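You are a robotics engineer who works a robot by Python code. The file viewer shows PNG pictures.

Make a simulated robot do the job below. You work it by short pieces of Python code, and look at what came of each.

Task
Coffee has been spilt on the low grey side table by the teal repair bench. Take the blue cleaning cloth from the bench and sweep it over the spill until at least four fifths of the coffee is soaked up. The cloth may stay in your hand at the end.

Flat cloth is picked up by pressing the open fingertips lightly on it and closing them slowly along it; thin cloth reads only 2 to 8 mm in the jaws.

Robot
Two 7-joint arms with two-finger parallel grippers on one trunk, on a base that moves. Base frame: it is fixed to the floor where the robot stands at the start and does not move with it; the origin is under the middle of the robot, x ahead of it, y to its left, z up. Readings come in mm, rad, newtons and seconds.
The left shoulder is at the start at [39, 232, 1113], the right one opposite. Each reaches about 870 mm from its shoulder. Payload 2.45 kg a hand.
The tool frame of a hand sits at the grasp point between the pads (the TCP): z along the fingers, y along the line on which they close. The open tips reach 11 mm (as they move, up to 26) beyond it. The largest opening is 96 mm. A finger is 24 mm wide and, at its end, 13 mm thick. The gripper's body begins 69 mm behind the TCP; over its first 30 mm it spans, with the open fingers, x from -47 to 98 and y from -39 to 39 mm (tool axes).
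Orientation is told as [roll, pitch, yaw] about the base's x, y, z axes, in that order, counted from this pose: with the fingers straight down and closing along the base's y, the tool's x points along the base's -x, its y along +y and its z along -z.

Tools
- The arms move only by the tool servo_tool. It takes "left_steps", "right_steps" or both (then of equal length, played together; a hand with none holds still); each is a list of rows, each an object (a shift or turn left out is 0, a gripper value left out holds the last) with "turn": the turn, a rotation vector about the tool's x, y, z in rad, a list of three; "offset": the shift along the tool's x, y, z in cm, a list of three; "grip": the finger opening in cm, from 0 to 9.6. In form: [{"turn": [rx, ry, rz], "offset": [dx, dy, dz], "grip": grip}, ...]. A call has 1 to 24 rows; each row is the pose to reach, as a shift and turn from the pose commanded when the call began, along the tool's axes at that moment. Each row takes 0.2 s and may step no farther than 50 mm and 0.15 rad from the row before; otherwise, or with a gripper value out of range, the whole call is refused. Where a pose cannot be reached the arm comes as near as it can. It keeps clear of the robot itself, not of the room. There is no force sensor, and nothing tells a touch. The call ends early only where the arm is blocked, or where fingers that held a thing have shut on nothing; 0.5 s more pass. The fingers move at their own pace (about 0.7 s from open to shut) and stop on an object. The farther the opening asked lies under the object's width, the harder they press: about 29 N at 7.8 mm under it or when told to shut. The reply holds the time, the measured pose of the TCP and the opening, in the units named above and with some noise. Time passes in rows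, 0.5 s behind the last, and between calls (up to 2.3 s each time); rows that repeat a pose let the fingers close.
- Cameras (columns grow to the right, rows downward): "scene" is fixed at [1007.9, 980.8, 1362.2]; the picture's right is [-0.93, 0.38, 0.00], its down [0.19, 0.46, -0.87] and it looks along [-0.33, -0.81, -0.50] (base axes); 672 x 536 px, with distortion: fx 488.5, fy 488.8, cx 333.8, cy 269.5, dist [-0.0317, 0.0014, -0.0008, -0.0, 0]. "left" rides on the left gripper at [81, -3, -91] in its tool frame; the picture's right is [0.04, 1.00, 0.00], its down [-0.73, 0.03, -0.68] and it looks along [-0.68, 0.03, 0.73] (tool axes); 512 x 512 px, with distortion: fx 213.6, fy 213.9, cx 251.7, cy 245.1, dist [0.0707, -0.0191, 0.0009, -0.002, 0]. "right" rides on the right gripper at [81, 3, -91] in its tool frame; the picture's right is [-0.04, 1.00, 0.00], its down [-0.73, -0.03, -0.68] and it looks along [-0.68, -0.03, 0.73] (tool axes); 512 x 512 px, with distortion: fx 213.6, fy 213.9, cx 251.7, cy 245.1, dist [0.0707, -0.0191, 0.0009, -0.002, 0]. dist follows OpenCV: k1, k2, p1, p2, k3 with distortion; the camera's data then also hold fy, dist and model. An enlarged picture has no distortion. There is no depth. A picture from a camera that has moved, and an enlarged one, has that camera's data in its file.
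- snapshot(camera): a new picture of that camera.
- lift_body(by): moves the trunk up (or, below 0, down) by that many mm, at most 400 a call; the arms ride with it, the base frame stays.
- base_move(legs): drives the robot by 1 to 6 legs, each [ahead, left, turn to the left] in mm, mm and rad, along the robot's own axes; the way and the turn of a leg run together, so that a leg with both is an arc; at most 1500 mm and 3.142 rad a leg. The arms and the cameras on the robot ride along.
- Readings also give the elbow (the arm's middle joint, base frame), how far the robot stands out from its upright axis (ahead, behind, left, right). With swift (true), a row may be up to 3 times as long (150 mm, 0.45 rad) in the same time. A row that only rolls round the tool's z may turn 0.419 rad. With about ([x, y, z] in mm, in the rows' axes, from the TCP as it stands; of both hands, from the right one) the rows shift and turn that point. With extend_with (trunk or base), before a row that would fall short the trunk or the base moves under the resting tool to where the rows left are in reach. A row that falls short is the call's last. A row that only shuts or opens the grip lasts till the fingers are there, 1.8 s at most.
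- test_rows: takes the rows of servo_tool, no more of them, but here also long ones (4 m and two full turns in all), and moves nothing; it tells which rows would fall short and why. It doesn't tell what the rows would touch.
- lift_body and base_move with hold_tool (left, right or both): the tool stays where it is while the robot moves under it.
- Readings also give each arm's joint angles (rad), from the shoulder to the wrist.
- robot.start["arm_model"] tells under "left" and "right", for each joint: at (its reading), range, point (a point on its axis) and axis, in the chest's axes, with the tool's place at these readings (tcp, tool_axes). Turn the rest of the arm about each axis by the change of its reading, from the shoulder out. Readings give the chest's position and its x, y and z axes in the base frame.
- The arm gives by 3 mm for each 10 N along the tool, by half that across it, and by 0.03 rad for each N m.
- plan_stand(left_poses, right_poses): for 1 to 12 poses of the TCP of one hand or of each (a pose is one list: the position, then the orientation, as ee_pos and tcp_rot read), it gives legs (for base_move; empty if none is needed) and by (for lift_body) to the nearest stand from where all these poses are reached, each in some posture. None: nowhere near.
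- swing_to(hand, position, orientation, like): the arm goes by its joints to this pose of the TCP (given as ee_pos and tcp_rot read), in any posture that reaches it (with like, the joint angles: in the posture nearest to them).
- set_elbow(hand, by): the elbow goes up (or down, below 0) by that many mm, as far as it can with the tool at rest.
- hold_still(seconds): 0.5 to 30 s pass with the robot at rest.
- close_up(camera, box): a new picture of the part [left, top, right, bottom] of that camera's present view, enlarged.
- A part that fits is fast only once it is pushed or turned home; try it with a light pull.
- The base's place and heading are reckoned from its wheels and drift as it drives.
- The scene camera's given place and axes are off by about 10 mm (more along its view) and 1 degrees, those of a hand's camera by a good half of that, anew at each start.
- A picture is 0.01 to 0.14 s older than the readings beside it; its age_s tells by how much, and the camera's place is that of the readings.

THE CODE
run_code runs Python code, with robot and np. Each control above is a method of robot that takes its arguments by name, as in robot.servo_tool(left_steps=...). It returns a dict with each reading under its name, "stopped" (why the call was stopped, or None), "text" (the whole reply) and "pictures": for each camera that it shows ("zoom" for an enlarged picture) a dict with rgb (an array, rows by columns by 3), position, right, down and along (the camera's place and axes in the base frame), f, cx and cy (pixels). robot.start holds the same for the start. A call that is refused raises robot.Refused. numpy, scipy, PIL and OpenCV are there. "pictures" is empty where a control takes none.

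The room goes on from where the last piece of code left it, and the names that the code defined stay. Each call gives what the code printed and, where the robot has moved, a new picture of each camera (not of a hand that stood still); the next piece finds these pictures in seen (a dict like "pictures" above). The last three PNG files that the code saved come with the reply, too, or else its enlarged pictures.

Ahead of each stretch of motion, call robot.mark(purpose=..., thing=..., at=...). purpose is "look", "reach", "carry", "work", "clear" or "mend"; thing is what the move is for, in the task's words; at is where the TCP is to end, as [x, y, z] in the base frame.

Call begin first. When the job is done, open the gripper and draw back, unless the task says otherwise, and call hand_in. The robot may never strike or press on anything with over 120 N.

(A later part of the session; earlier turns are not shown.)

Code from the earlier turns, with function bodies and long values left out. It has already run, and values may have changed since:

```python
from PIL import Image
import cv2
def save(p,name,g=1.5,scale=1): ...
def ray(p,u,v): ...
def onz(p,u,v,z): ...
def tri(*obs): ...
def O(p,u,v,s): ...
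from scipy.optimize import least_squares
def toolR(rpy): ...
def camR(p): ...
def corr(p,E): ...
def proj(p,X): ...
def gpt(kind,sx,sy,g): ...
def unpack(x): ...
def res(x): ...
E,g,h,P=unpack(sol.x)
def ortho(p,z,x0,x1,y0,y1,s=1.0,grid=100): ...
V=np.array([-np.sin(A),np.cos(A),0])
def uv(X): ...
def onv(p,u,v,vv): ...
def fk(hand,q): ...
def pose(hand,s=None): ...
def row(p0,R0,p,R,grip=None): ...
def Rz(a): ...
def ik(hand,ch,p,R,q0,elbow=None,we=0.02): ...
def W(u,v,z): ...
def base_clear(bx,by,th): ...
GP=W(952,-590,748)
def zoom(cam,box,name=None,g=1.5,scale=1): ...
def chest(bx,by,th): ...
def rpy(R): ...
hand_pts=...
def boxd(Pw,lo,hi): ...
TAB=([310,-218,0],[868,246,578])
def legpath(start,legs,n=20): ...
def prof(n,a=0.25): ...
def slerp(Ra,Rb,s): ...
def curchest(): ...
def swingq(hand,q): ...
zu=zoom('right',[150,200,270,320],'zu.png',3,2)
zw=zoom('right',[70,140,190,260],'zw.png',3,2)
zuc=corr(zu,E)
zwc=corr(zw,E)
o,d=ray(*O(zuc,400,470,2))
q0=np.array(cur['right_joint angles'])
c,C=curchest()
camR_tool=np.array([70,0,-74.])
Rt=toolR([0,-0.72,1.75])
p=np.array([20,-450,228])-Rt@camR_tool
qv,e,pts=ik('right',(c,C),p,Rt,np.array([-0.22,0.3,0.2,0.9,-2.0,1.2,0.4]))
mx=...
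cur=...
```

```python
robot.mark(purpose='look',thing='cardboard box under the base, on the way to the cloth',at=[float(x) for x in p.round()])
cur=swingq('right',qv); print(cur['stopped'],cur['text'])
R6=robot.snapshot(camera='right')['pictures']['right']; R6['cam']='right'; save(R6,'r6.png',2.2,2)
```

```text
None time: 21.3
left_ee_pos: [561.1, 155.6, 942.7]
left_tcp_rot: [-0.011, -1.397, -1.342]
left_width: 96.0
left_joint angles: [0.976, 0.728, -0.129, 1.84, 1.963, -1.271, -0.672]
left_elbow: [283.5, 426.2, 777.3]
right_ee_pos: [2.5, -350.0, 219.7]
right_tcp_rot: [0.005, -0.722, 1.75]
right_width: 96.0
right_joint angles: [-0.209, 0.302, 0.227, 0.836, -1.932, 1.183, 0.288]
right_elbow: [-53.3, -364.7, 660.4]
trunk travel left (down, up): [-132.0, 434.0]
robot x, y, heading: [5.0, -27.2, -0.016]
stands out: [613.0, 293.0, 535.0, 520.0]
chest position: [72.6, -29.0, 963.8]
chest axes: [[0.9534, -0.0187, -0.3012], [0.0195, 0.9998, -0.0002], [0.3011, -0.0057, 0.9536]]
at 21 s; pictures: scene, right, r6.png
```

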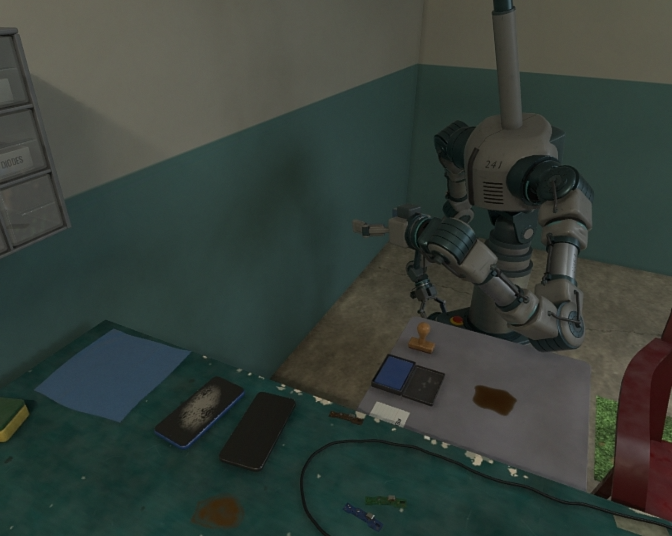

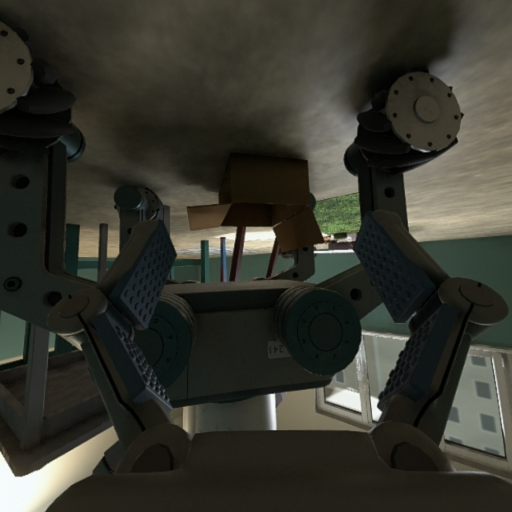

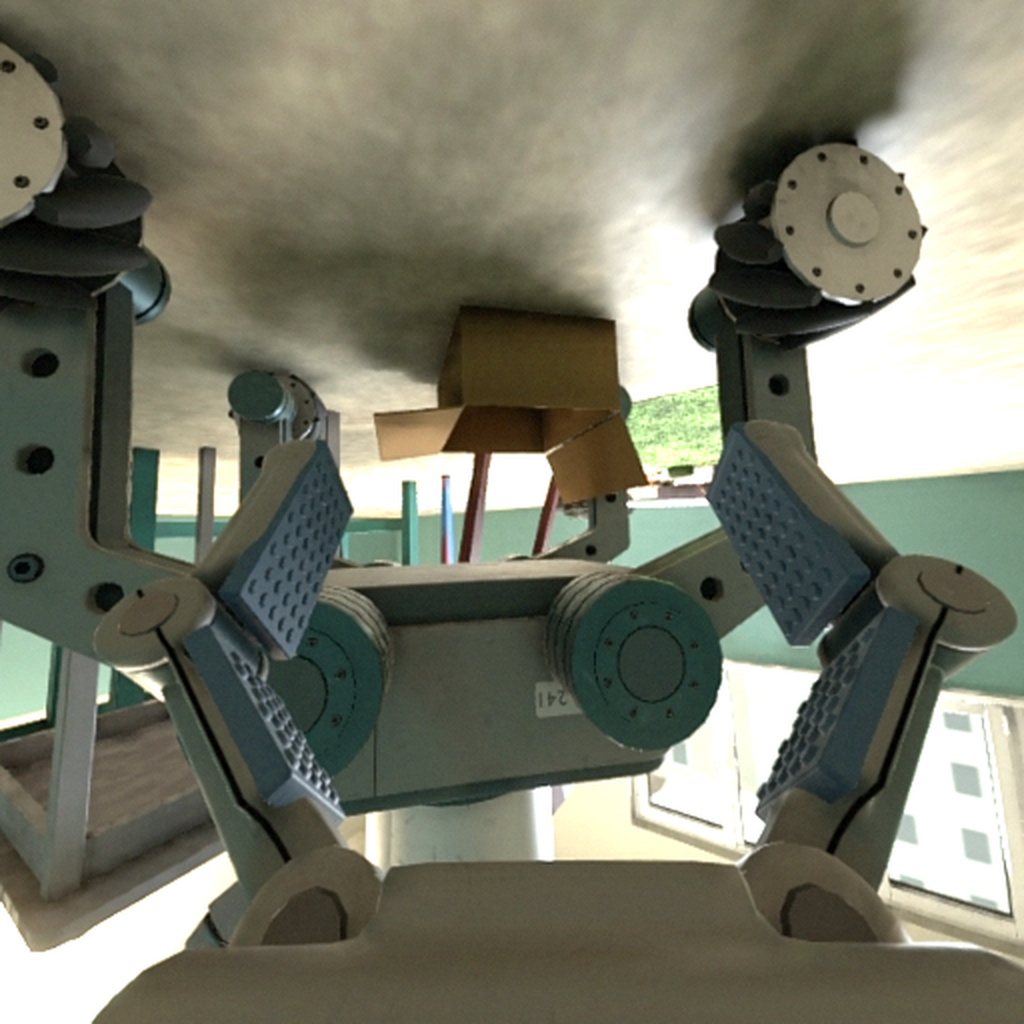

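```python
zy=zoom('right',[175,125,345,295],'zy.png',2.6,2); zyc=corr(zy,E); R6c=corr(R6,E)
zz=zoom('right',[260,165,360,265],'zz.png',2.8,2); zzc=corr(zz,E)
print(zyc['position'])
```

```text
[  21.364 -448.605  229.25 ]
at 21 s; pictures: zy.png, zz.png
```

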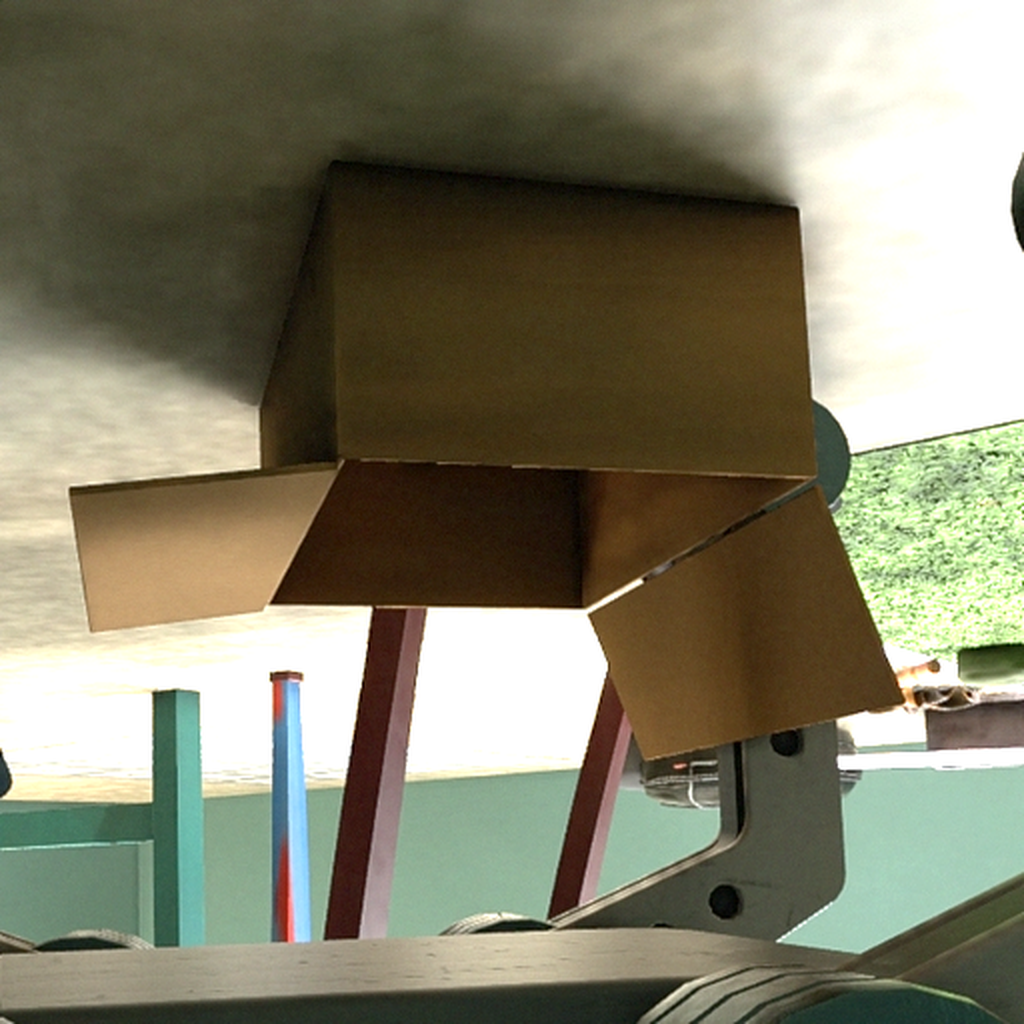

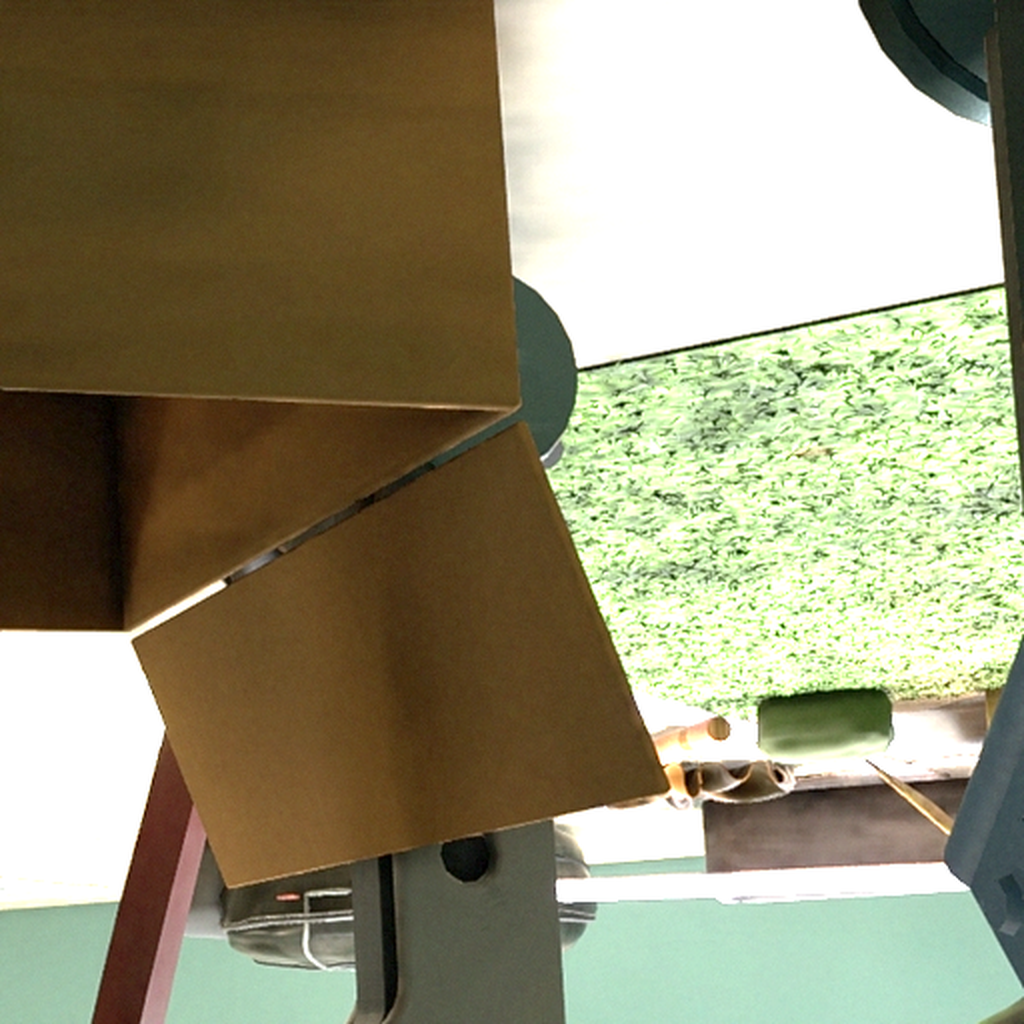

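```python
def boxpts(b):
    x,y,a,w,l,h,f,a1,a2=b; R=Rz(a); o=np.array([x,y,0])
    P=[[0,0,0],[-w,0,0],[0,l,0],[0,0,h],[-w,0,h],[0,l,h],[-w,l,h],
       [f*np.cos(a1),2,h+f*np.sin(a1)],[f*np.cos(a1),l-2,h+f*np.sin(a1)],[-w-f*np.cos(a2),2,h+f*np.sin(a2)+3],[-w-f*np.cos(a2),l-2,h+f*np.sin(a2)+3]]
    return o+np.array(P)@R.T
obs=np.array([(333,161),(799,208),(259,407),(339,459),(817,478),(266,605),(586,610),(69,489),(91,632),(905,704),(646,759)],float)
f_=lambda b: np.r_[(proj(zyc,boxpts(b))-((obs+.5)/2-.5)).ravel()]
s=least_squares(f_,[0,-80,-0.1,150,250,100,75,0,1]); print(s.x,np.abs(s.fun).max()); BOX=boxpts(s.x); print(BOX.round())
print('flap corner check',tri(O(zyc,69,489,2),O(zuc,603,368,2)))
def ony(p,u,v,y): o,d=ray(p,u,v); return o+d*(y-o[1])/d[1]
B=np.array([5,-27.2,0]); RB=Rz(-0.018)
def onyl(p,u,v,y):
    o,d=ray(p,u,v); o=RB.T@(o-B); d=RB.T@d; return (o+d*(y-o[1])/d[1]).round()
print('RR wheel',[onyl(R6c,u/2,v/2,-228) for u,v in [(848,221),(772,215),(921,225),(830,143),(865,302)]])
print('RR cap',onyl(R6c,689/2,318/2,-102),'RL cap',onyl(*O(zzc,577,370,2),102),onyl(*O(zzc,515,277,2),102))
print('RL leg',[onyl(*O(zyc,u,v,2),135) for u,v in [(745,830),(845,895),(560,918)]])
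print('RR leg',[onyl(R6c,u/2,v/2,-165) for u,v in [(745,400),(812,400),(655,580),(722,530)]])
print('FL cap',[onyl(R6c,u/2,v/2,102) for u,v in [(228,395),(283,395),(255,371),(255,420)]])
print('chassis bottom',onyl(*O(zyc,400,935,2),110),onyl(*O(zyc,400,990,2),-110))
```

```text
[ -2.884 -44.701  -0.106 169.021 238.091  99.922  83.021   0.162   1.202] 1.3245008445042572
[[  -3.  -45.    0.]
 [-171.  -27.    0.]
 [  22.  192.    0.]
 [  -3.  -45.  100.]
 [-171.  -27.  100.]
 [  22.  192.  100.]
 [-146.  210.  100.]
 [  79.  -51.  113.]
 [ 103.  181.  113.]
 [-200.  -22.  180.]
 [-176.  211.  180.]]
flap corner check (array([ 79.343, -58.425, 114.167]), [1.2, 1.2])
RR wheel [array([-206., -228.,   63.]), array([-160., -228.,   62.]), array([-253., -228.,   62.]), array([-200., -228.,   17.]), array([-211., -228.,  109.])]
RR cap [-195. -102.   51.] RL cap [-243.  102.   57.] [-227.  102.   32.]
RL leg [array([-197.,  135.,  220.]), array([-242.,  135.,  251.]), array([-110.,  135.,  255.])]
RR leg [array([-188., -165.,  142.]), array([-238., -165.,  142.]), array([-114., -165.,  259.]), array([-163., -165.,  229.])]
FL cap [array([245., 102.,  59.]), array([189., 102.,  57.]), array([218., 102.,  30.]), array([218., 102.,  87.])]
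chassis bottom [-37. 110. 258.] [ -11. -110.  259.]
at 21 s; pictures: none, as the robot has not moved
```

```python
bp=s_box=least_squares(f_,[0,-80,-0.1,150,250,100,75,0,1]).x.copy(); bp[1]-=6; bp[4]+=6
BOX=boxpts(bp)
def seg(a,b,st=14): n=int(np.linalg.norm(b-a)/st)+2; return np.linspace(a,b,n)
top=[BOX[3],BOX[4],BOX[6],BOX[5]]; OB=[]
for i in range(4):
    e_=seg(top[i],top[(i+1)%4]); e_[:,2]=62; OB.append(e_)
for a,b in [(3,7),(7,8),(8,5),(4,9),(9,10),(10,6)]: OB.append(seg(BOX[a],BOX[b]))
OB=np.vstack(OB)
TLG=np.array([W(u0+du,v0+dv,z) for u0,v0 in [(370,-189),(367,101),(810,-187)] for du in(-12,12) for dv in(-12,12) for z in (62,300)])
TTOP=np.vstack([seg(W(310,-200,565),W(310,246,565),25),seg(W(328,-218,565),W(868,-218,565),25),[W(315,-213,565)]])
def bx_(x,y,z,lo,hi):
    d=[np.maximum(l-a,a-h) for a,l,h in zip((x,y,z),lo,hi)]
    return np.sqrt(sum(np.maximum(k,0)**2 for k in d))+np.minimum(np.maximum(np.maximum(d[0],d[1]),d[2]),0)
def cy_(x,y,z,r,y0,y1):
    a=np.hypot(x-217,z-62)-r; b=np.maximum(y0-y,y-y1)
    return np.hypot(np.maximum(a,0),np.maximum(b,0))+np.minimum(np.maximum(a,b),0)
def clear(X,Y,T,parts=False):
    X,Y,T=[np.asarray(a,np.float32)[...,None] for a in np.broadcast_arrays(X,Y,T)]
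    cs,sn=np.cos(T),np.sin(T)
    def loc(P):
        P=P.astype(np.float32); dx=P[:,0]-X; dy=P[:,1]-Y; return np.abs(cs*dx+sn*dy),np.abs(-sn*dx+cs*dy),P[:,2]
    x,y,z=loc(OB)
    d1=np.minimum(np.minimum(cy_(x,y,z,63,167,228),cy_(x,y,z,30,100,170)),bx_(x,y,z,(188,130,60),(246,168,265))).min(-1)
    x,y,z=loc(TLG)
    d2=np.minimum.reduce([cy_(x,y,z,63,167,228),cy_(x,y,z,30,100,170),bx_(x,y,z,(80,130,225),(246,168,350)),bx_(x,y,z,(40,120,260),(145,208,380)),bx_(x,y,z,(-1,-1,255),(142,126,405))]).min(-1)
    x,y,z=loc(TTOP); d3=np.hypot(x,y).min(-1)-100
    Pl=np.array([[280,-228],[-280,-228],[280,228],[81,-233],[300,-70]],np.float32); rad=np.array([0,0,0,72,20])
    d4=((X+cs*Pl[:,0]-sn*Pl[:,1])*V[0]+(Y+sn*Pl[:,0]+cs*Pl[:,1])*V[1]+798-rad).min(-1)
    return np.stack([d1,d2,d3,d4],-1) if parts else np.minimum.reduce([d1,d2,d3,d4])
xs=np.arange(-120,640,8.); ys=np.arange(-480,60,8.); ts=np.arange(-0.9,0.95,0.03)
XX,YY=np.meshgrid(xs,ys,indexing='ij')
CS=np.stack([clear(XX,YY,t) for t in ts],-1)
from scipy import ndimage
X3,Y3,T3=np.meshgrid(xs,ys,ts,indexing='ij')
reachL=np.hypot(X3+81*np.cos(T3)-232*np.sin(T3)-GP[0],Y3+81*np.sin(T3)+232*np.cos(T3)-GP[1])
reachR=np.hypot(X3+81*np.cos(T3)+232*np.sin(T3)-GP[0],Y3+81*np.sin(T3)-232*np.cos(T3)-GP[1])
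print('now',clear(5,-27,-0.018,True),'start',clear(0,-1,0,True))
for m in (10,15,20,25,30,35,40,45,50):
    lab,n=ndimage.label(CS>m,np.ones((3,3,3)))
    l0=lab[np.argmin(abs(xs+40)),np.argmin(abs(ys+400)),np.argmin(abs(ts))]
    l1=lab[np.argmin(abs(xs+48)),np.argmin(abs(ys+64)),np.argmin(abs(ts+0.06))]
    for nm,rc in(('L',reachL),('R',reachR)):
        r=np.where(lab==l0,rc,1e9); i=np.unravel_index(r.argmin(),r.shape); print(m,l0==l1,nm,round(r[i]),X3[i],Y3[i],round(T3[i],2),clear(X3[i],Y3[i],T3[i],True).round())
```

```text
now [ -5.216 101.302 224.243 417.041] start [  4.383  75.608 210.667 440.755]
10 True L 494 608.0 -72.0 0.33 [183.  10. 140.  21.]
10 True R 339 632.0 24.0 0.93 [207.  11.  85. 112.]
15 True L 501 616.0 -72.0 0.39 [186.  16. 146.  16.]
15 True R 345 632.0 16.0 0.93 [208.  15.  91. 106.]
20 True L 515 624.0 -56.0 0.48 [188.  23. 139.  23.]
20 True R 351 632.0 8.0 0.93 [208.  20.  96. 100.]
25 True L 521 632.0 -48.0 0.54 [193.  27. 139.  26.]
25 True R 357 632.0 0.0 0.93 [209.  25. 102.  94.]
30 True L 543 632.0 -40.0 0.63 [193.  32. 132.  36.]
30 True R 369 632.0 -16.0 0.93 [212.  36. 115.  82.]
35 False L 556 632.0 -40.0 0.69 [194.  38. 132.  40.]
35 False R 369 632.0 -16.0 0.93 [212.  36. 115.  82.]
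40 False L 563 632.0 -40.0 0.72 [195.  41. 132.  42.]
40 False R 375 632.0 -24.0 0.93 [214.  42. 120.  76.]
45 False L 581 392.0 -184.0 -0.39 [111.  47. 135.  48.]
45 False R 678 496.0 -136.0 0.39 [ 78.  48. 119.  48.]
50 False L 588 384.0 -192.0 -0.42 [111.  55. 143.  50.]
50 False R 711 272.0 -120.0 0.93 [ 56.  56. 100. 243.]
at 21 s; pictures: none, as the robot has not moved
```

```python
from scipy.optimize import minimize
S_=(5,-27.2,-0.018)
def lp(legs,n=14): return np.array(legpath(S_,legs,n))
def rL(p): return np.hypot(p[0]+81*np.cos(p[2])-232*np.sin(p[2])-GP[0],p[1]+81*np.sin(p[2])+232*np.cos(p[2])-GP[1])
res_=[]
for init in ([[-45,0,-0.06],[0,-300,0],[300,0,0],[110,150,-0.1]],[[-45,0,-0.06],[0,-300,0],[250,-50,0.5],[280,-10,0]],[[-45,0,-0.06],[0,-300,0],[220,-30,0.3],[200,90,-0.2]]):
  for rmax in (632,):
    def cons(x):
        pa=lp(x[1:].reshape(-1,3)); return np.r_[(clear(*pa[13:].T,True)-x[0]-np.r_[np.zeros(14),np.full(len(pa)-27,8)][:,None]).ravel(),rmax-rL(pa[-1])]
    s=minimize(lambda x:-x[0]+0.004*np.linalg.norm(x[1:].reshape(-1,3)*[1,1,1],axis=1).sum(),np.r_[0,(np.array(init)*[1,1,300]).ravel()],
       constraints={'type':'ineq','fun':lambda x:cons(np.r_[x[0],(x[1:].reshape(-1,3)/[1,1,300]).ravel()]).astype(float)},method='SLSQP',options={'eps':0.3,'maxiter':150})
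    legs=s.x[1:].reshape(-1,3)/[1,1,300]; pa=lp(legs); print(round(s.x[0],1),legs.round(2).tolist(),pa[-1],round(rL(pa[-1])))
    print('   ',[clear(*pa[14*i:14*i+14].T,True).min(0).round().tolist() for i in range(4)]); res_.append(legs)
def draw(legs):
    im=np.full((800,800,3),255,np.uint8); f=lambda P:np.stack([(450-np.asarray(P)[...,1])*.62,(900-np.asarray(P)[...,0])*.62],-1).astype(np.int32)
    for P_,col in((OB,(160,100,20)),(TLG,(0,0,0)),(TTOP,(150,150,150)),(seg(W(-500,-798,0),W(1000,-798,0),4),(0,120,120))):
        for q in f(P_): cv2.circle(im,tuple(int(a) for a in q),2,col,-1)
    pa=np.vstack([S_,lp(legs)])
    for i,p in enumerate(pa):
        for sx in(1,-1):
            for sy in(1,-1):
                poly=np.array([[154,228],[280,228],[280,167],[247,167],[247,100],[187,100],[187,167],[154,167]])*[sx,sy]
                cv2.polylines(im,[f(poly@Rz(p[2])[:2,:2].T+p[:2])],True,(255,0,0) if i%14==0 else (200,200,255),1)
    return im
Image.fromarray(np.hstack([draw(l) for l in res_])).save('plan.png')
```

```text
35.0 [[-62.0, -28.41, -0.11], [14.64, -325.33, 0.05], [463.59, 52.14, 0.47], [169.96, 52.96, 0.04]] [ 502.106 -136.344    0.434] 631
    [[-2.0, 103.0, 229.0, 418.0], [35.0, 140.0, 305.0, 209.0], [61.0, 75.0, 204.0, 46.0], [43.0, 47.0, 122.0, 43.0]]
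35.4 [[-58.42, -11.61, -0.1], [2.52, -297.86, 0.0], [314.27, -61.78, 0.46], [335.45, 100.28, 0.1]] [ 502.702 -136.163    0.441] 632
    [[-2.0, 103.0, 228.0, 419.0], [35.0, 140.0, 289.0, 247.0], [71.0, 137.0, 333.0, 60.0], [44.0, 47.0, 122.0, 43.0]]
35.0 [[-62.12, -41.38, -0.11], [14.61, -291.35, 0.06], [335.2, -39.86, 0.5], [298.45, 76.5, -0.01]] [ 498.984 -139.899    0.424] 632
    [[-2.0, 103.0, 230.0, 417.0], [35.0, 140.0, 312.0, 223.0], [91.0, 98.0, 302.0, 58.0], [43.0, 48.0, 124.0, 43.0]]
at 21 s; pictures: none, as the robot has not moved
```

```python
for l3 in ([640,20,0.55],[635,30,0.55],[645,10,0.58],[650,0,0.6]):
    legs=[[-59,-12,-0.09],[0,-300,0],l3]; pa=lp(legs)
    print(l3,pa[-1],round(rL(pa[-1])),[clear(*pa[14*i:14*i+14].T,True).min(0).round().tolist() for i in range(3)],clear(*pa[:14].T).round())
Image.fromarray(draw(res_[1])).save('plan.png')
robot.mark(purpose='mend',thing='base, backing off the cardboard box',at=[515.,93.,943.])
cur=robot.base_move(legs=[[-59,-8,-0.09]]); print(cur['stopped'],cur['text'])
zy2=zoom('right',[125,115,325,315],'zy.png',2.6,2); print(((proj(corr(zy2,E),boxpts(s_box+[0,6,0,0,-6,0,0,0,0]))+.5)*2).round())
```

```text
[640, 20, 0.55] [ 532.973 -209.181    0.442] 617 [[-2.0, 104.0, 228.0, 419.0], [34.0, 142.0, 290.0, 246.0], [59.0, 115.0, 201.0, -31.0]] [-2.  1.  3.  6.  9. 12. 16. 19. 22. 25. 28. 31. 34. 34.]
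[635, 30, 0.55] [ 526.463 -200.264    0.442] 621 [[-2.0, 104.0, 228.0, 419.0], [34.0, 142.0, 290.0, 246.0], [52.0, 108.0, 190.0, -20.0]] [-2.  1.  3.  6.  9. 12. 16. 19. 22. 25. 28. 31. 34. 34.]
[645, 10, 0.58] [ 536.797 -208.891    0.472] 620 [[-2.0, 104.0, 228.0, 419.0], [34.0, 142.0, 290.0, 246.0], [66.0, 115.0, 202.0, -33.0]] [-2.  1.  3.  6.  9. 12. 16. 19. 22. 25. 28. 31. 34. 34.]
[650, 0, 0.6] [ 541.621 -211.519    0.492] 621 [[-2.0, 104.0, 228.0, 419.0], [34.0, 142.0, 290.0, 246.0], [68.0, 117.0, 207.0, -38.0]] [-2.  1.  3.  6.  9. 12. 16. 19. 22. 25. 28. 31. 34. 34.]
None time: 22.7
left_ee_pos: [517.4, 100.3, 942.7]
left_tcp_rot: [-0.013, -1.398, -1.435]
left_width: 96.0
left_joint angles: [0.976, 0.728, -0.129, 1.84, 1.963, -1.271, -0.672]
left_elbow: [264.3, 394.9, 776.4]
right_ee_pos: [-86.9, -353.0, 217.7]
right_tcp_rot: [0.005, -0.722, 1.66]
right_width: 96.0
right_joint angles: [-0.208, 0.302, 0.225, 0.834, -1.934, 1.183, 0.286]
right_elbow: [-141.5, -365.5, 659.6]
trunk travel left (down, up): [-132.0, 434.0]
robot x, y, heading: [-50.6, -32.1, -0.113]
stands out: [613.0, 299.0, 535.0, 520.0]
chest position: [13.1, -38.8, 964.3]
chest axes: [[0.9477, -0.1057, -0.3012], [0.1108, 0.9938, -0.0003], [0.2994, -0.0331, 0.9535]]
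[[372. 193.]
 [798. 214.]
 [404. 405.]
 [375. 448.]
 [811. 453.]
 [407. 571.]
 [691. 570.]
 [143. 483.]
 [259. 595.]
 [893. 654.]
 [746. 701.]]
at 23 s; pictures: scene, right, left, plan.png, zy.png
```

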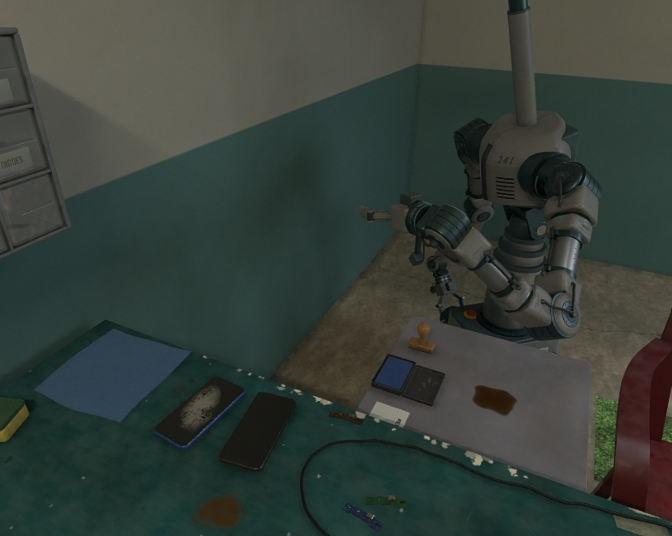

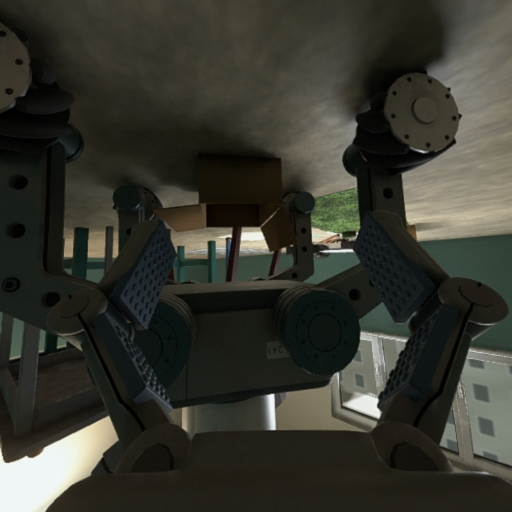

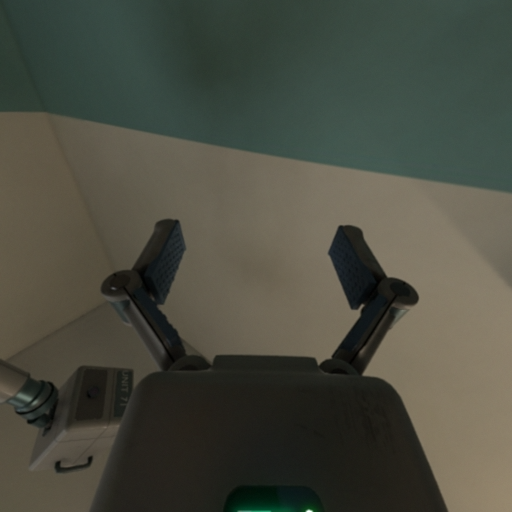

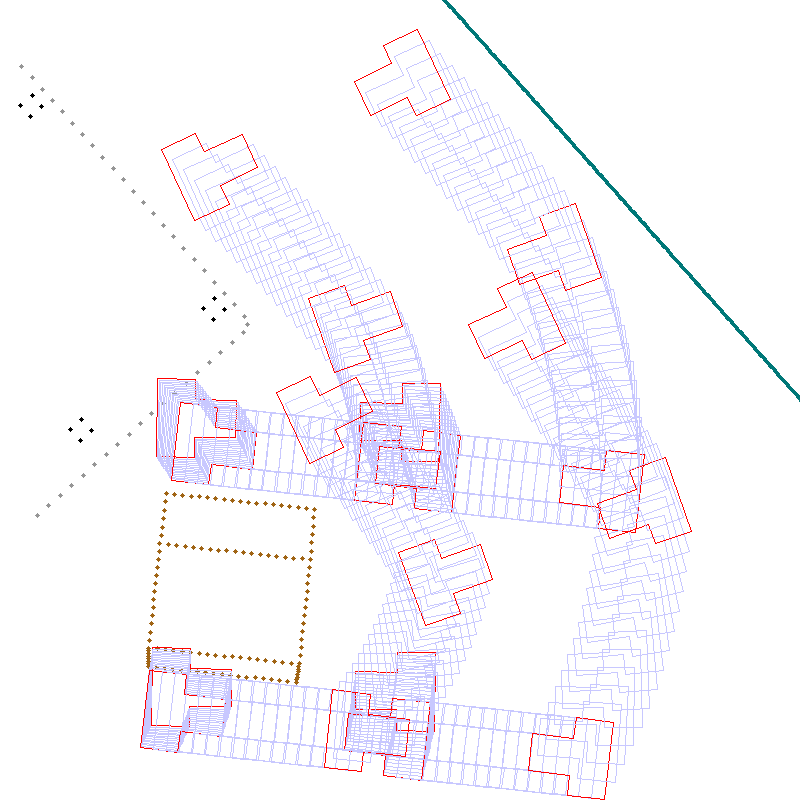

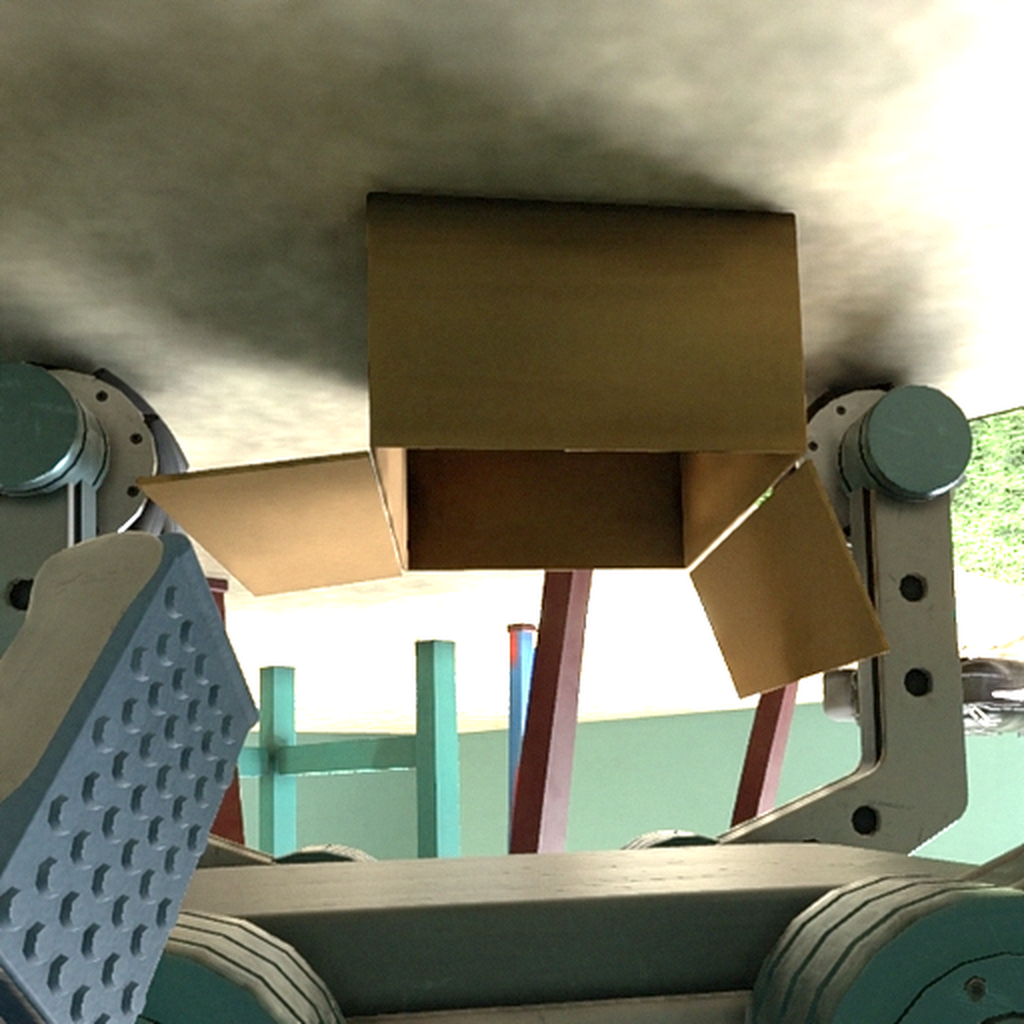

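```python
S_=tuple(cur['robot x, y, heading']); pa=lp([[0,-285,0]]); print(clear(*pa.T,True).min(0))
robot.mark(purpose='mend',thing='base, sliding clear of the cardboard box',at=[485.,-183.,943.])
cur=robot.base_move(legs=[[0,-285,0]]); print(cur['stopped'],cur['text'])
zy3=zoom('right',[170,150,310,290],'zy.png',2.2,2); BOX0=boxpts(s_box+[0,6,0,0,-6,0,0,0,0]); print(((proj(corr(zy3,E),BOX0)+.5)*2).round().tolist())
```

```text
[ 32.891 137.292 284.309 256.942]
None time: 25.2
left_ee_pos: [485.3, -180.3, 943.2]
left_tcp_rot: [-0.007, -1.398, -1.435]
left_width: 96.0
left_joint angles: [0.976, 0.728, -0.129, 1.84, 1.963, -1.271, -0.672]
left_elbow: [231.3, 117.0, 776.3]
right_ee_pos: [-115.9, -635.5, 218.7]
right_tcp_rot: [0.006, -0.722, 1.664]
right_width: 96.0
right_joint angles: [-0.208, 0.302, 0.225, 0.833, -1.932, 1.183, 0.286]
right_elbow: [-170.2, -644.8, 660.4]
trunk travel left (down, up): [-132.0, 434.0]
robot x, y, heading: [-81.0, -312.9, -0.106]
stands out: [613.0, 303.0, 535.0, 520.0]
chest position: [-17.2, -320.6, 965.2]
chest axes: [[0.9481, -0.1022, -0.3011], [0.1073, 0.9942, 0.0001], [0.2994, -0.0324, 0.9536]]
[[258.0, 361.0], [630.0, 369.0], [277.0, 489.0], [260.0, 582.0], [638.0, 581.0], [279.0, 656.0], [564.0, 653.0], [67.0, 615.0], [134.0, 680.0], [708.0, 755.0], [618.0, 784.0]]
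at 25 s; pictures: scene, right, left, zy.png
```

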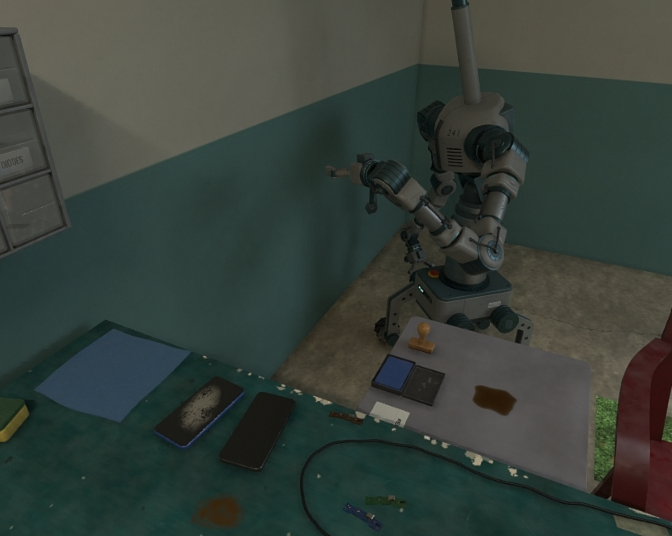

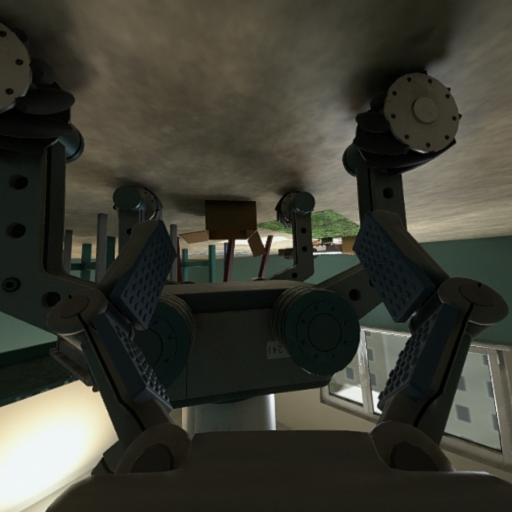

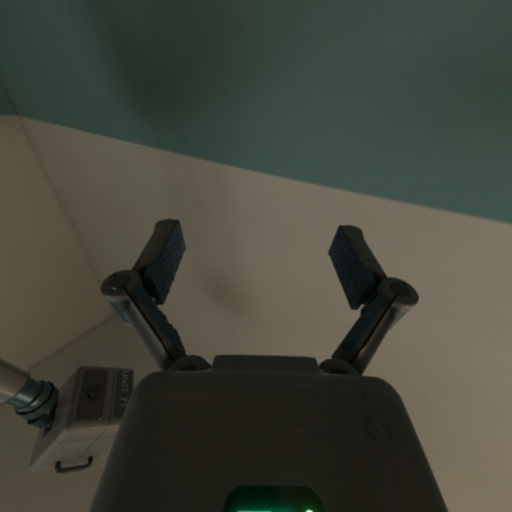

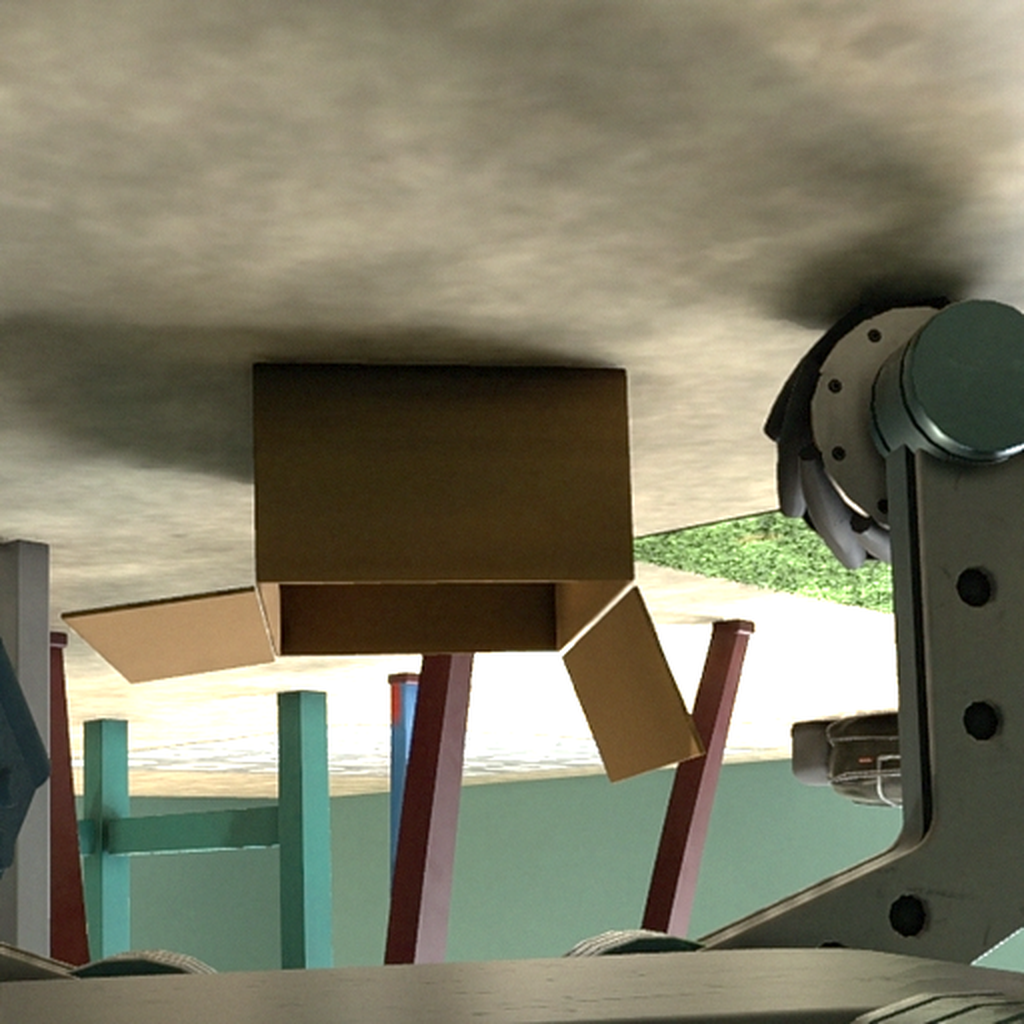

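```python
S_=tuple(cur['robot x, y, heading'])
for init in ([[310,-62,0.46],[335,100,0.1]],[[300,-40,0.3],[220,90,-0.1]]):
    def cons(x):
        pa=lp(x[1:].reshape(-1,3)); return np.r_[(clear(*pa[4:].T,True)-x[0]).ravel(),630-rL(pa[-1])]
    s=minimize(lambda x:-x[0]+0.002*np.linalg.norm(x[1:].reshape(-1,3),axis=1).sum(),np.r_[0,(np.array(init)*[1,1,300]).ravel()],
       constraints={'type':'ineq','fun':lambda x:cons(np.r_[x[0],(x[1:].reshape(-1,3)/[1,1,300]).ravel()]).astype(float)},method='SLSQP',options={'eps':0.3,'maxiter':150})
    legs=s.x[1:].reshape(-1,3)/[1,1,300]; pa=lp(legs); print(round(s.x[0],1),legs.round(2).tolist(),pa[13],pa[-1],round(rL(pa[-1]))); print(clear(*pa[::2].T,True).round().T)
def selfd(Pl):
    x,y,z=np.abs(Pl[:,0]),np.abs(Pl[:,1]),Pl[:,2]
    return np.minimum.reduce([cy_(x,y,z,63,167,228),bx_(x,y,z,(80,130,60),(246,168,330)),bx_(x,y,z,(40,120,260),(145,208,380)),bx_(x,y,z,(-1,-1,255),(142,126,420)),np.hypot(x,y)-95]).min()
q0=np.array(cur['right_joint angles']); c0,C0=chest(0,0,0)
for qT in ([-0.05,0.08,-0.42,2.25,-2.6,1.5,0.29],[0.0,0.08,-0.35,2.2,-2.6,1.4,0.29],[0.0,0.06,-0.3,2.2,-2.4,1.3,0.29]):
    qT=np.array(qT); ds=[]
    for s in np.linspace(0,1,11):
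        t,R,pts=fk('right',q0+(qT-q0)*s); H=c0+(t+hand_pts@R.T)@C0.T; ds.append(round(selfd(H)))
    print(qT,ds,(c0+pts[[3,5]]@C0.T).round().tolist(),(c0+C0@t).round())
    for p_ in [(250,-335,0.35),(400,-235,0.4),(503,-136,0.44)]:
        c2,C2=chest(*p_); H=c2+(t+hand_pts@R.T)@C2.T; print('   wall',((c2+pts[[1,3,5]]@C2.T)@V+798).round(),(H@V+798).min().round(),'table',boxd(H,*TAB).min().round())
```

```text
46.1 [[321.85, -100.67, 0.54], [333.92, 100.22, -0.0]] [ 248.959 -358.734    0.436] [ 509.264 -126.811    0.436] 623
[[ 58.  78. 100. 119. 135. 149. 160. 150. 116.  85.  67.  53.  46.  71.]
 [260. 238. 216. 193. 172. 151. 131. 108.  91.  77.  63.  58.  54.  46.]
 [468. 446. 424. 403. 382. 360. 339. 308. 267. 228. 193. 163. 140. 123.]
 [237. 199. 164. 134. 109.  88.  60.  46.  46.  46.  46.  46.  46.  46.]]
46.1 [[335.0, -93.21, 0.55], [319.56, 94.68, -0.0]] [ 260.573 -348.493    0.441] [ 509.406 -126.752    0.439] 624
[[ 57.  76.  97. 114. 129. 141. 152. 142. 109.  81.  65.  52.  47.  71.]
 [259. 235. 211. 187. 163. 141. 121. 101.  87.  73.  60.  58.  53.  46.]
 [467. 443. 419. 396. 373. 350. 327. 296. 257. 221. 188. 160. 138. 123.]
 [237. 198. 163. 134. 108.  88.  59.  46.  46.  46.  46.  46.  46.  46.]]
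[-0.05  0.08 -0.42  2.25 -2.6   1.5   0.29] [95, 52, 8, 0, -5, 3, -16, 24, 82, 135, 136] [[-11.0, -247.0, 628.0], [274.0, -125.0, 701.0]] [290.  11. 546.]
   wall [136. 156. 165.] 190.0 table 250.0
   wall [111. 127. 150.] 182.0 table 250.0
   wall [117. 129. 165.] 195.0 table 233.0
[ 0.    0.08 -0.35  2.2  -2.6   1.4   0.29] [95, 56, 15, 11, -17, 21, -10, 18, 81, 144, 175] [[6.0, -249.0, 624.0], [298.0, -142.0, 694.0]] [342.  -9. 543.]
   wall [136. 148. 140.] 149.0 table 277.0
   wall [111. 119. 126.] 142.0 table 284.0
   wall [117. 122. 141.] 162.0 table 266.0
[ 0.    0.06 -0.3   2.2  -2.4   1.3   0.29] [95, 57, 15, 10, -8, 5, -7, 49, 116, 179, 185] [[7.0, -243.0, 624.0], [303.0, -153.0, 695.0]] [356.   9. 578.]
   wall [136. 153. 128.] 141.0 table 274.0
   wall [111. 124. 114.] 134.0 table 282.0
   wall [117. 127. 129.] 155.0 table 263.0
at 25 s; pictures: none, as the robot has not moved
```

```python
qT=np.array([-0.08,0.06,-0.42,2.25,-2.6,1.5,0.29])
c,C=curchest(); t,R,pts=fk('right',qT)
robot.mark(purpose='clear',thing='right arm, tucked in to pass the wall on the way to the cloth',at=[float(x) for x in (c+C@t).round()])
try:
    cur=swingq('right',qT); print(cur['stopped'],cur['text'])
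except robot.Refused as e: print('refused',e)
```

```text
None time: 28.3
left_ee_pos: [486.1, -178.3, 942.1]
left_tcp_rot: [-0.015, -1.399, -1.429]
left_width: 96.0
left_joint angles: [0.974, 0.73, -0.129, 1.843, 1.963, -1.269, -0.67]
left_elbow: [231.3, 117.0, 776.3]
right_ee_pos: [196.2, -326.1, 547.0]
right_tcp_rot: [-0.726, 0.171, 3.136]
right_width: 96.0
right_joint angles: [-0.075, 0.094, -0.438, 2.269, -2.587, 1.487, 0.325]
right_elbow: [-127.4, -560.0, 630.3]
trunk travel left (down, up): [-132.0, 434.0]
robot x, y, heading: [-80.9, -312.4, -0.106]
stands out: [613.0, 303.0, 536.0, 320.0]
chest position: [-16.4, -317.4, 964.7]
chest axes: [[0.948, -0.1027, -0.3011], [0.1071, 0.9942, -0.0017], [0.2996, -0.0307, 0.9536]]
at 28 s; pictures: scene, right
```

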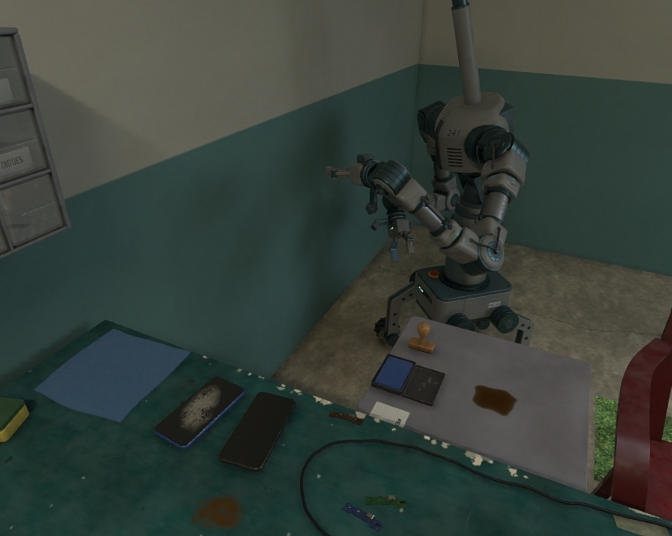

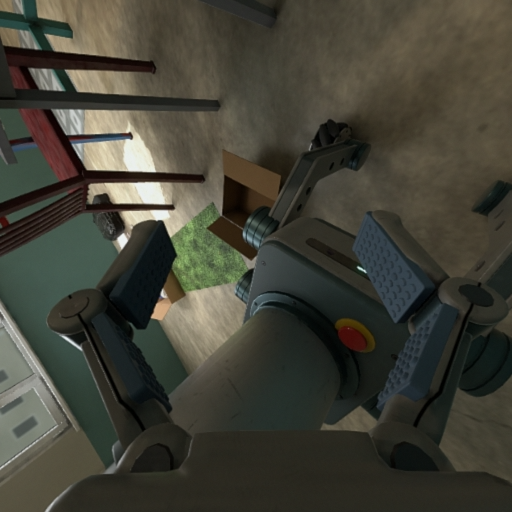

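```python
S_=tuple(cur['robot x, y, heading']); legs=[[322,-92,0.542],[329,92,0]]; pa=lp(legs,20)
print(pa[19],pa[-1],rL(pa[-1]),clear(*pa.T,True).min(0),clear(*pa[5:].T,True).min(0))
print('leg2 seen at',uv(onz(corr({**seen['right'],'cam':'right'},E),218,105,0)))
robot.mark(purpose='reach',thing='blue cleaning cloth',at=[922.,277.,942.])
cur=robot.base_move(legs=legs); print(cur['stopped'],cur['text'])
```

```text
[ 247.79  -349.801    0.436] [ 507.158 -127.465    0.436] 625.2868863577354 [ 42.401  43.194 117.245  47.   ] [ 42.401  43.194 117.245  47.   ]
leg2 seen at [368.033 101.435]
None time: 32.8
left_ee_pos: [922.3, 286.8, 942.6]
left_tcp_rot: [-0.013, -1.4, -0.876]
left_width: 96.0
left_joint angles: [0.976, 0.728, -0.129, 1.843, 1.962, -1.269, -0.67]
left_elbow: [551.8, 401.0, 776.1]
right_ee_pos: [754.1, 7.9, 546.1]
right_tcp_rot: [-0.724, 0.173, -2.591]
right_width: 96.0
right_joint angles: [-0.077, 0.096, -0.436, 2.269, -2.585, 1.487, 0.325]
right_elbow: [601.8, -360.6, 632.4]
trunk travel left (down, up): [-133.0, 434.0]
robot x, y, heading: [510.2, -123.1, 0.446]
stands out: [613.0, 297.0, 536.0, 321.0]
chest position: [569.3, -95.5, 964.6]
chest axes: [[0.8599, 0.4123, -0.301], [-0.4329, 0.9015, -0.0017], [0.2706, 0.1318, 0.9536]]
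at 33 s; pictures: scene, right, left
```

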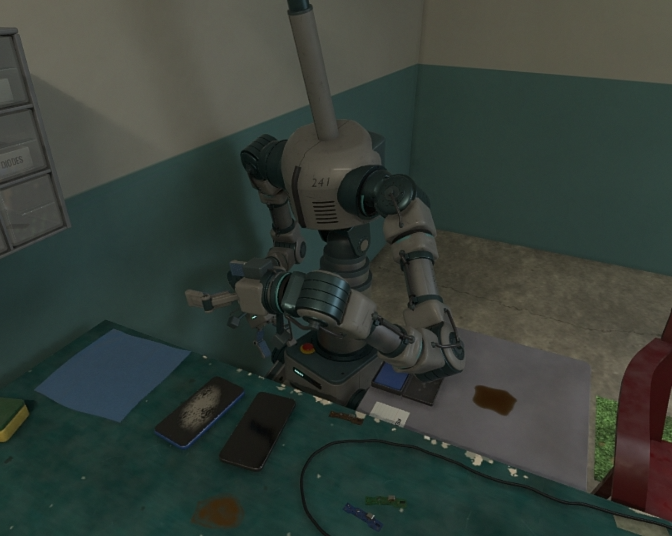

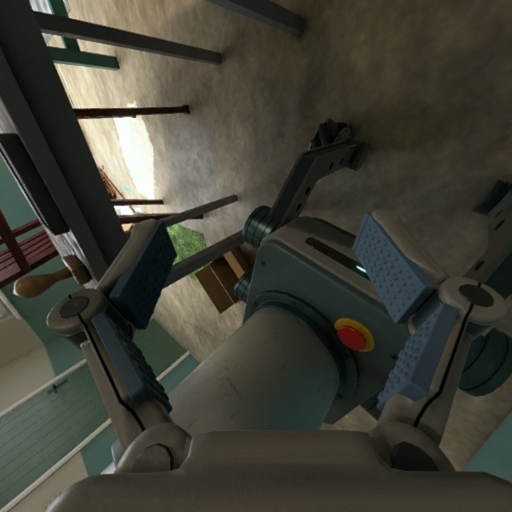

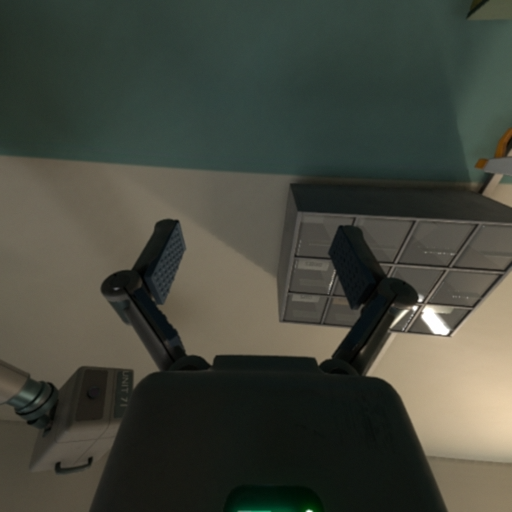

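```python
L7={**seen['left'],'cam':'left'}
zg=zoom('scene',[170,250,290,346],'zg.png',2,1.5); zgc=corr(zg,E)
pl,Rl=pose('left')
for k,sx,sy in [('kn',-1,1),('kn',-1,-1),('kn',1,1),('tip',-1,-1),('tip',1,-1),('tip',-1,1),('tip',1,1)]:
    print(k,sx,sy,((proj(zgc,pl+Rl@gpt(k,sx,sy,g))+.5)*1.5).round())
zk=zoom('left',[240,170,400,330],'zk.png',2,2); zkc=corr(zk,E)
print([((proj(zkc,X)+.5)*2).round() for X in (W(945,-799,1017),W(944,-645,1015),W(944,-645,1316))])
```

```text
kn -1 1 [319. 376.]
kn -1 -1 [726.  90.]
kn 1 1 [356. 508.]
tip -1 -1 [511. 104.]
tip 1 -1 [537. 206.]
tip -1 1 [180. 323.]
tip 1 1 [212. 433.]
[array([322.,  72.]), array([374., 235.]), array([256., 955.])]
at 33 s; pictures: zg.png, zk.png
```

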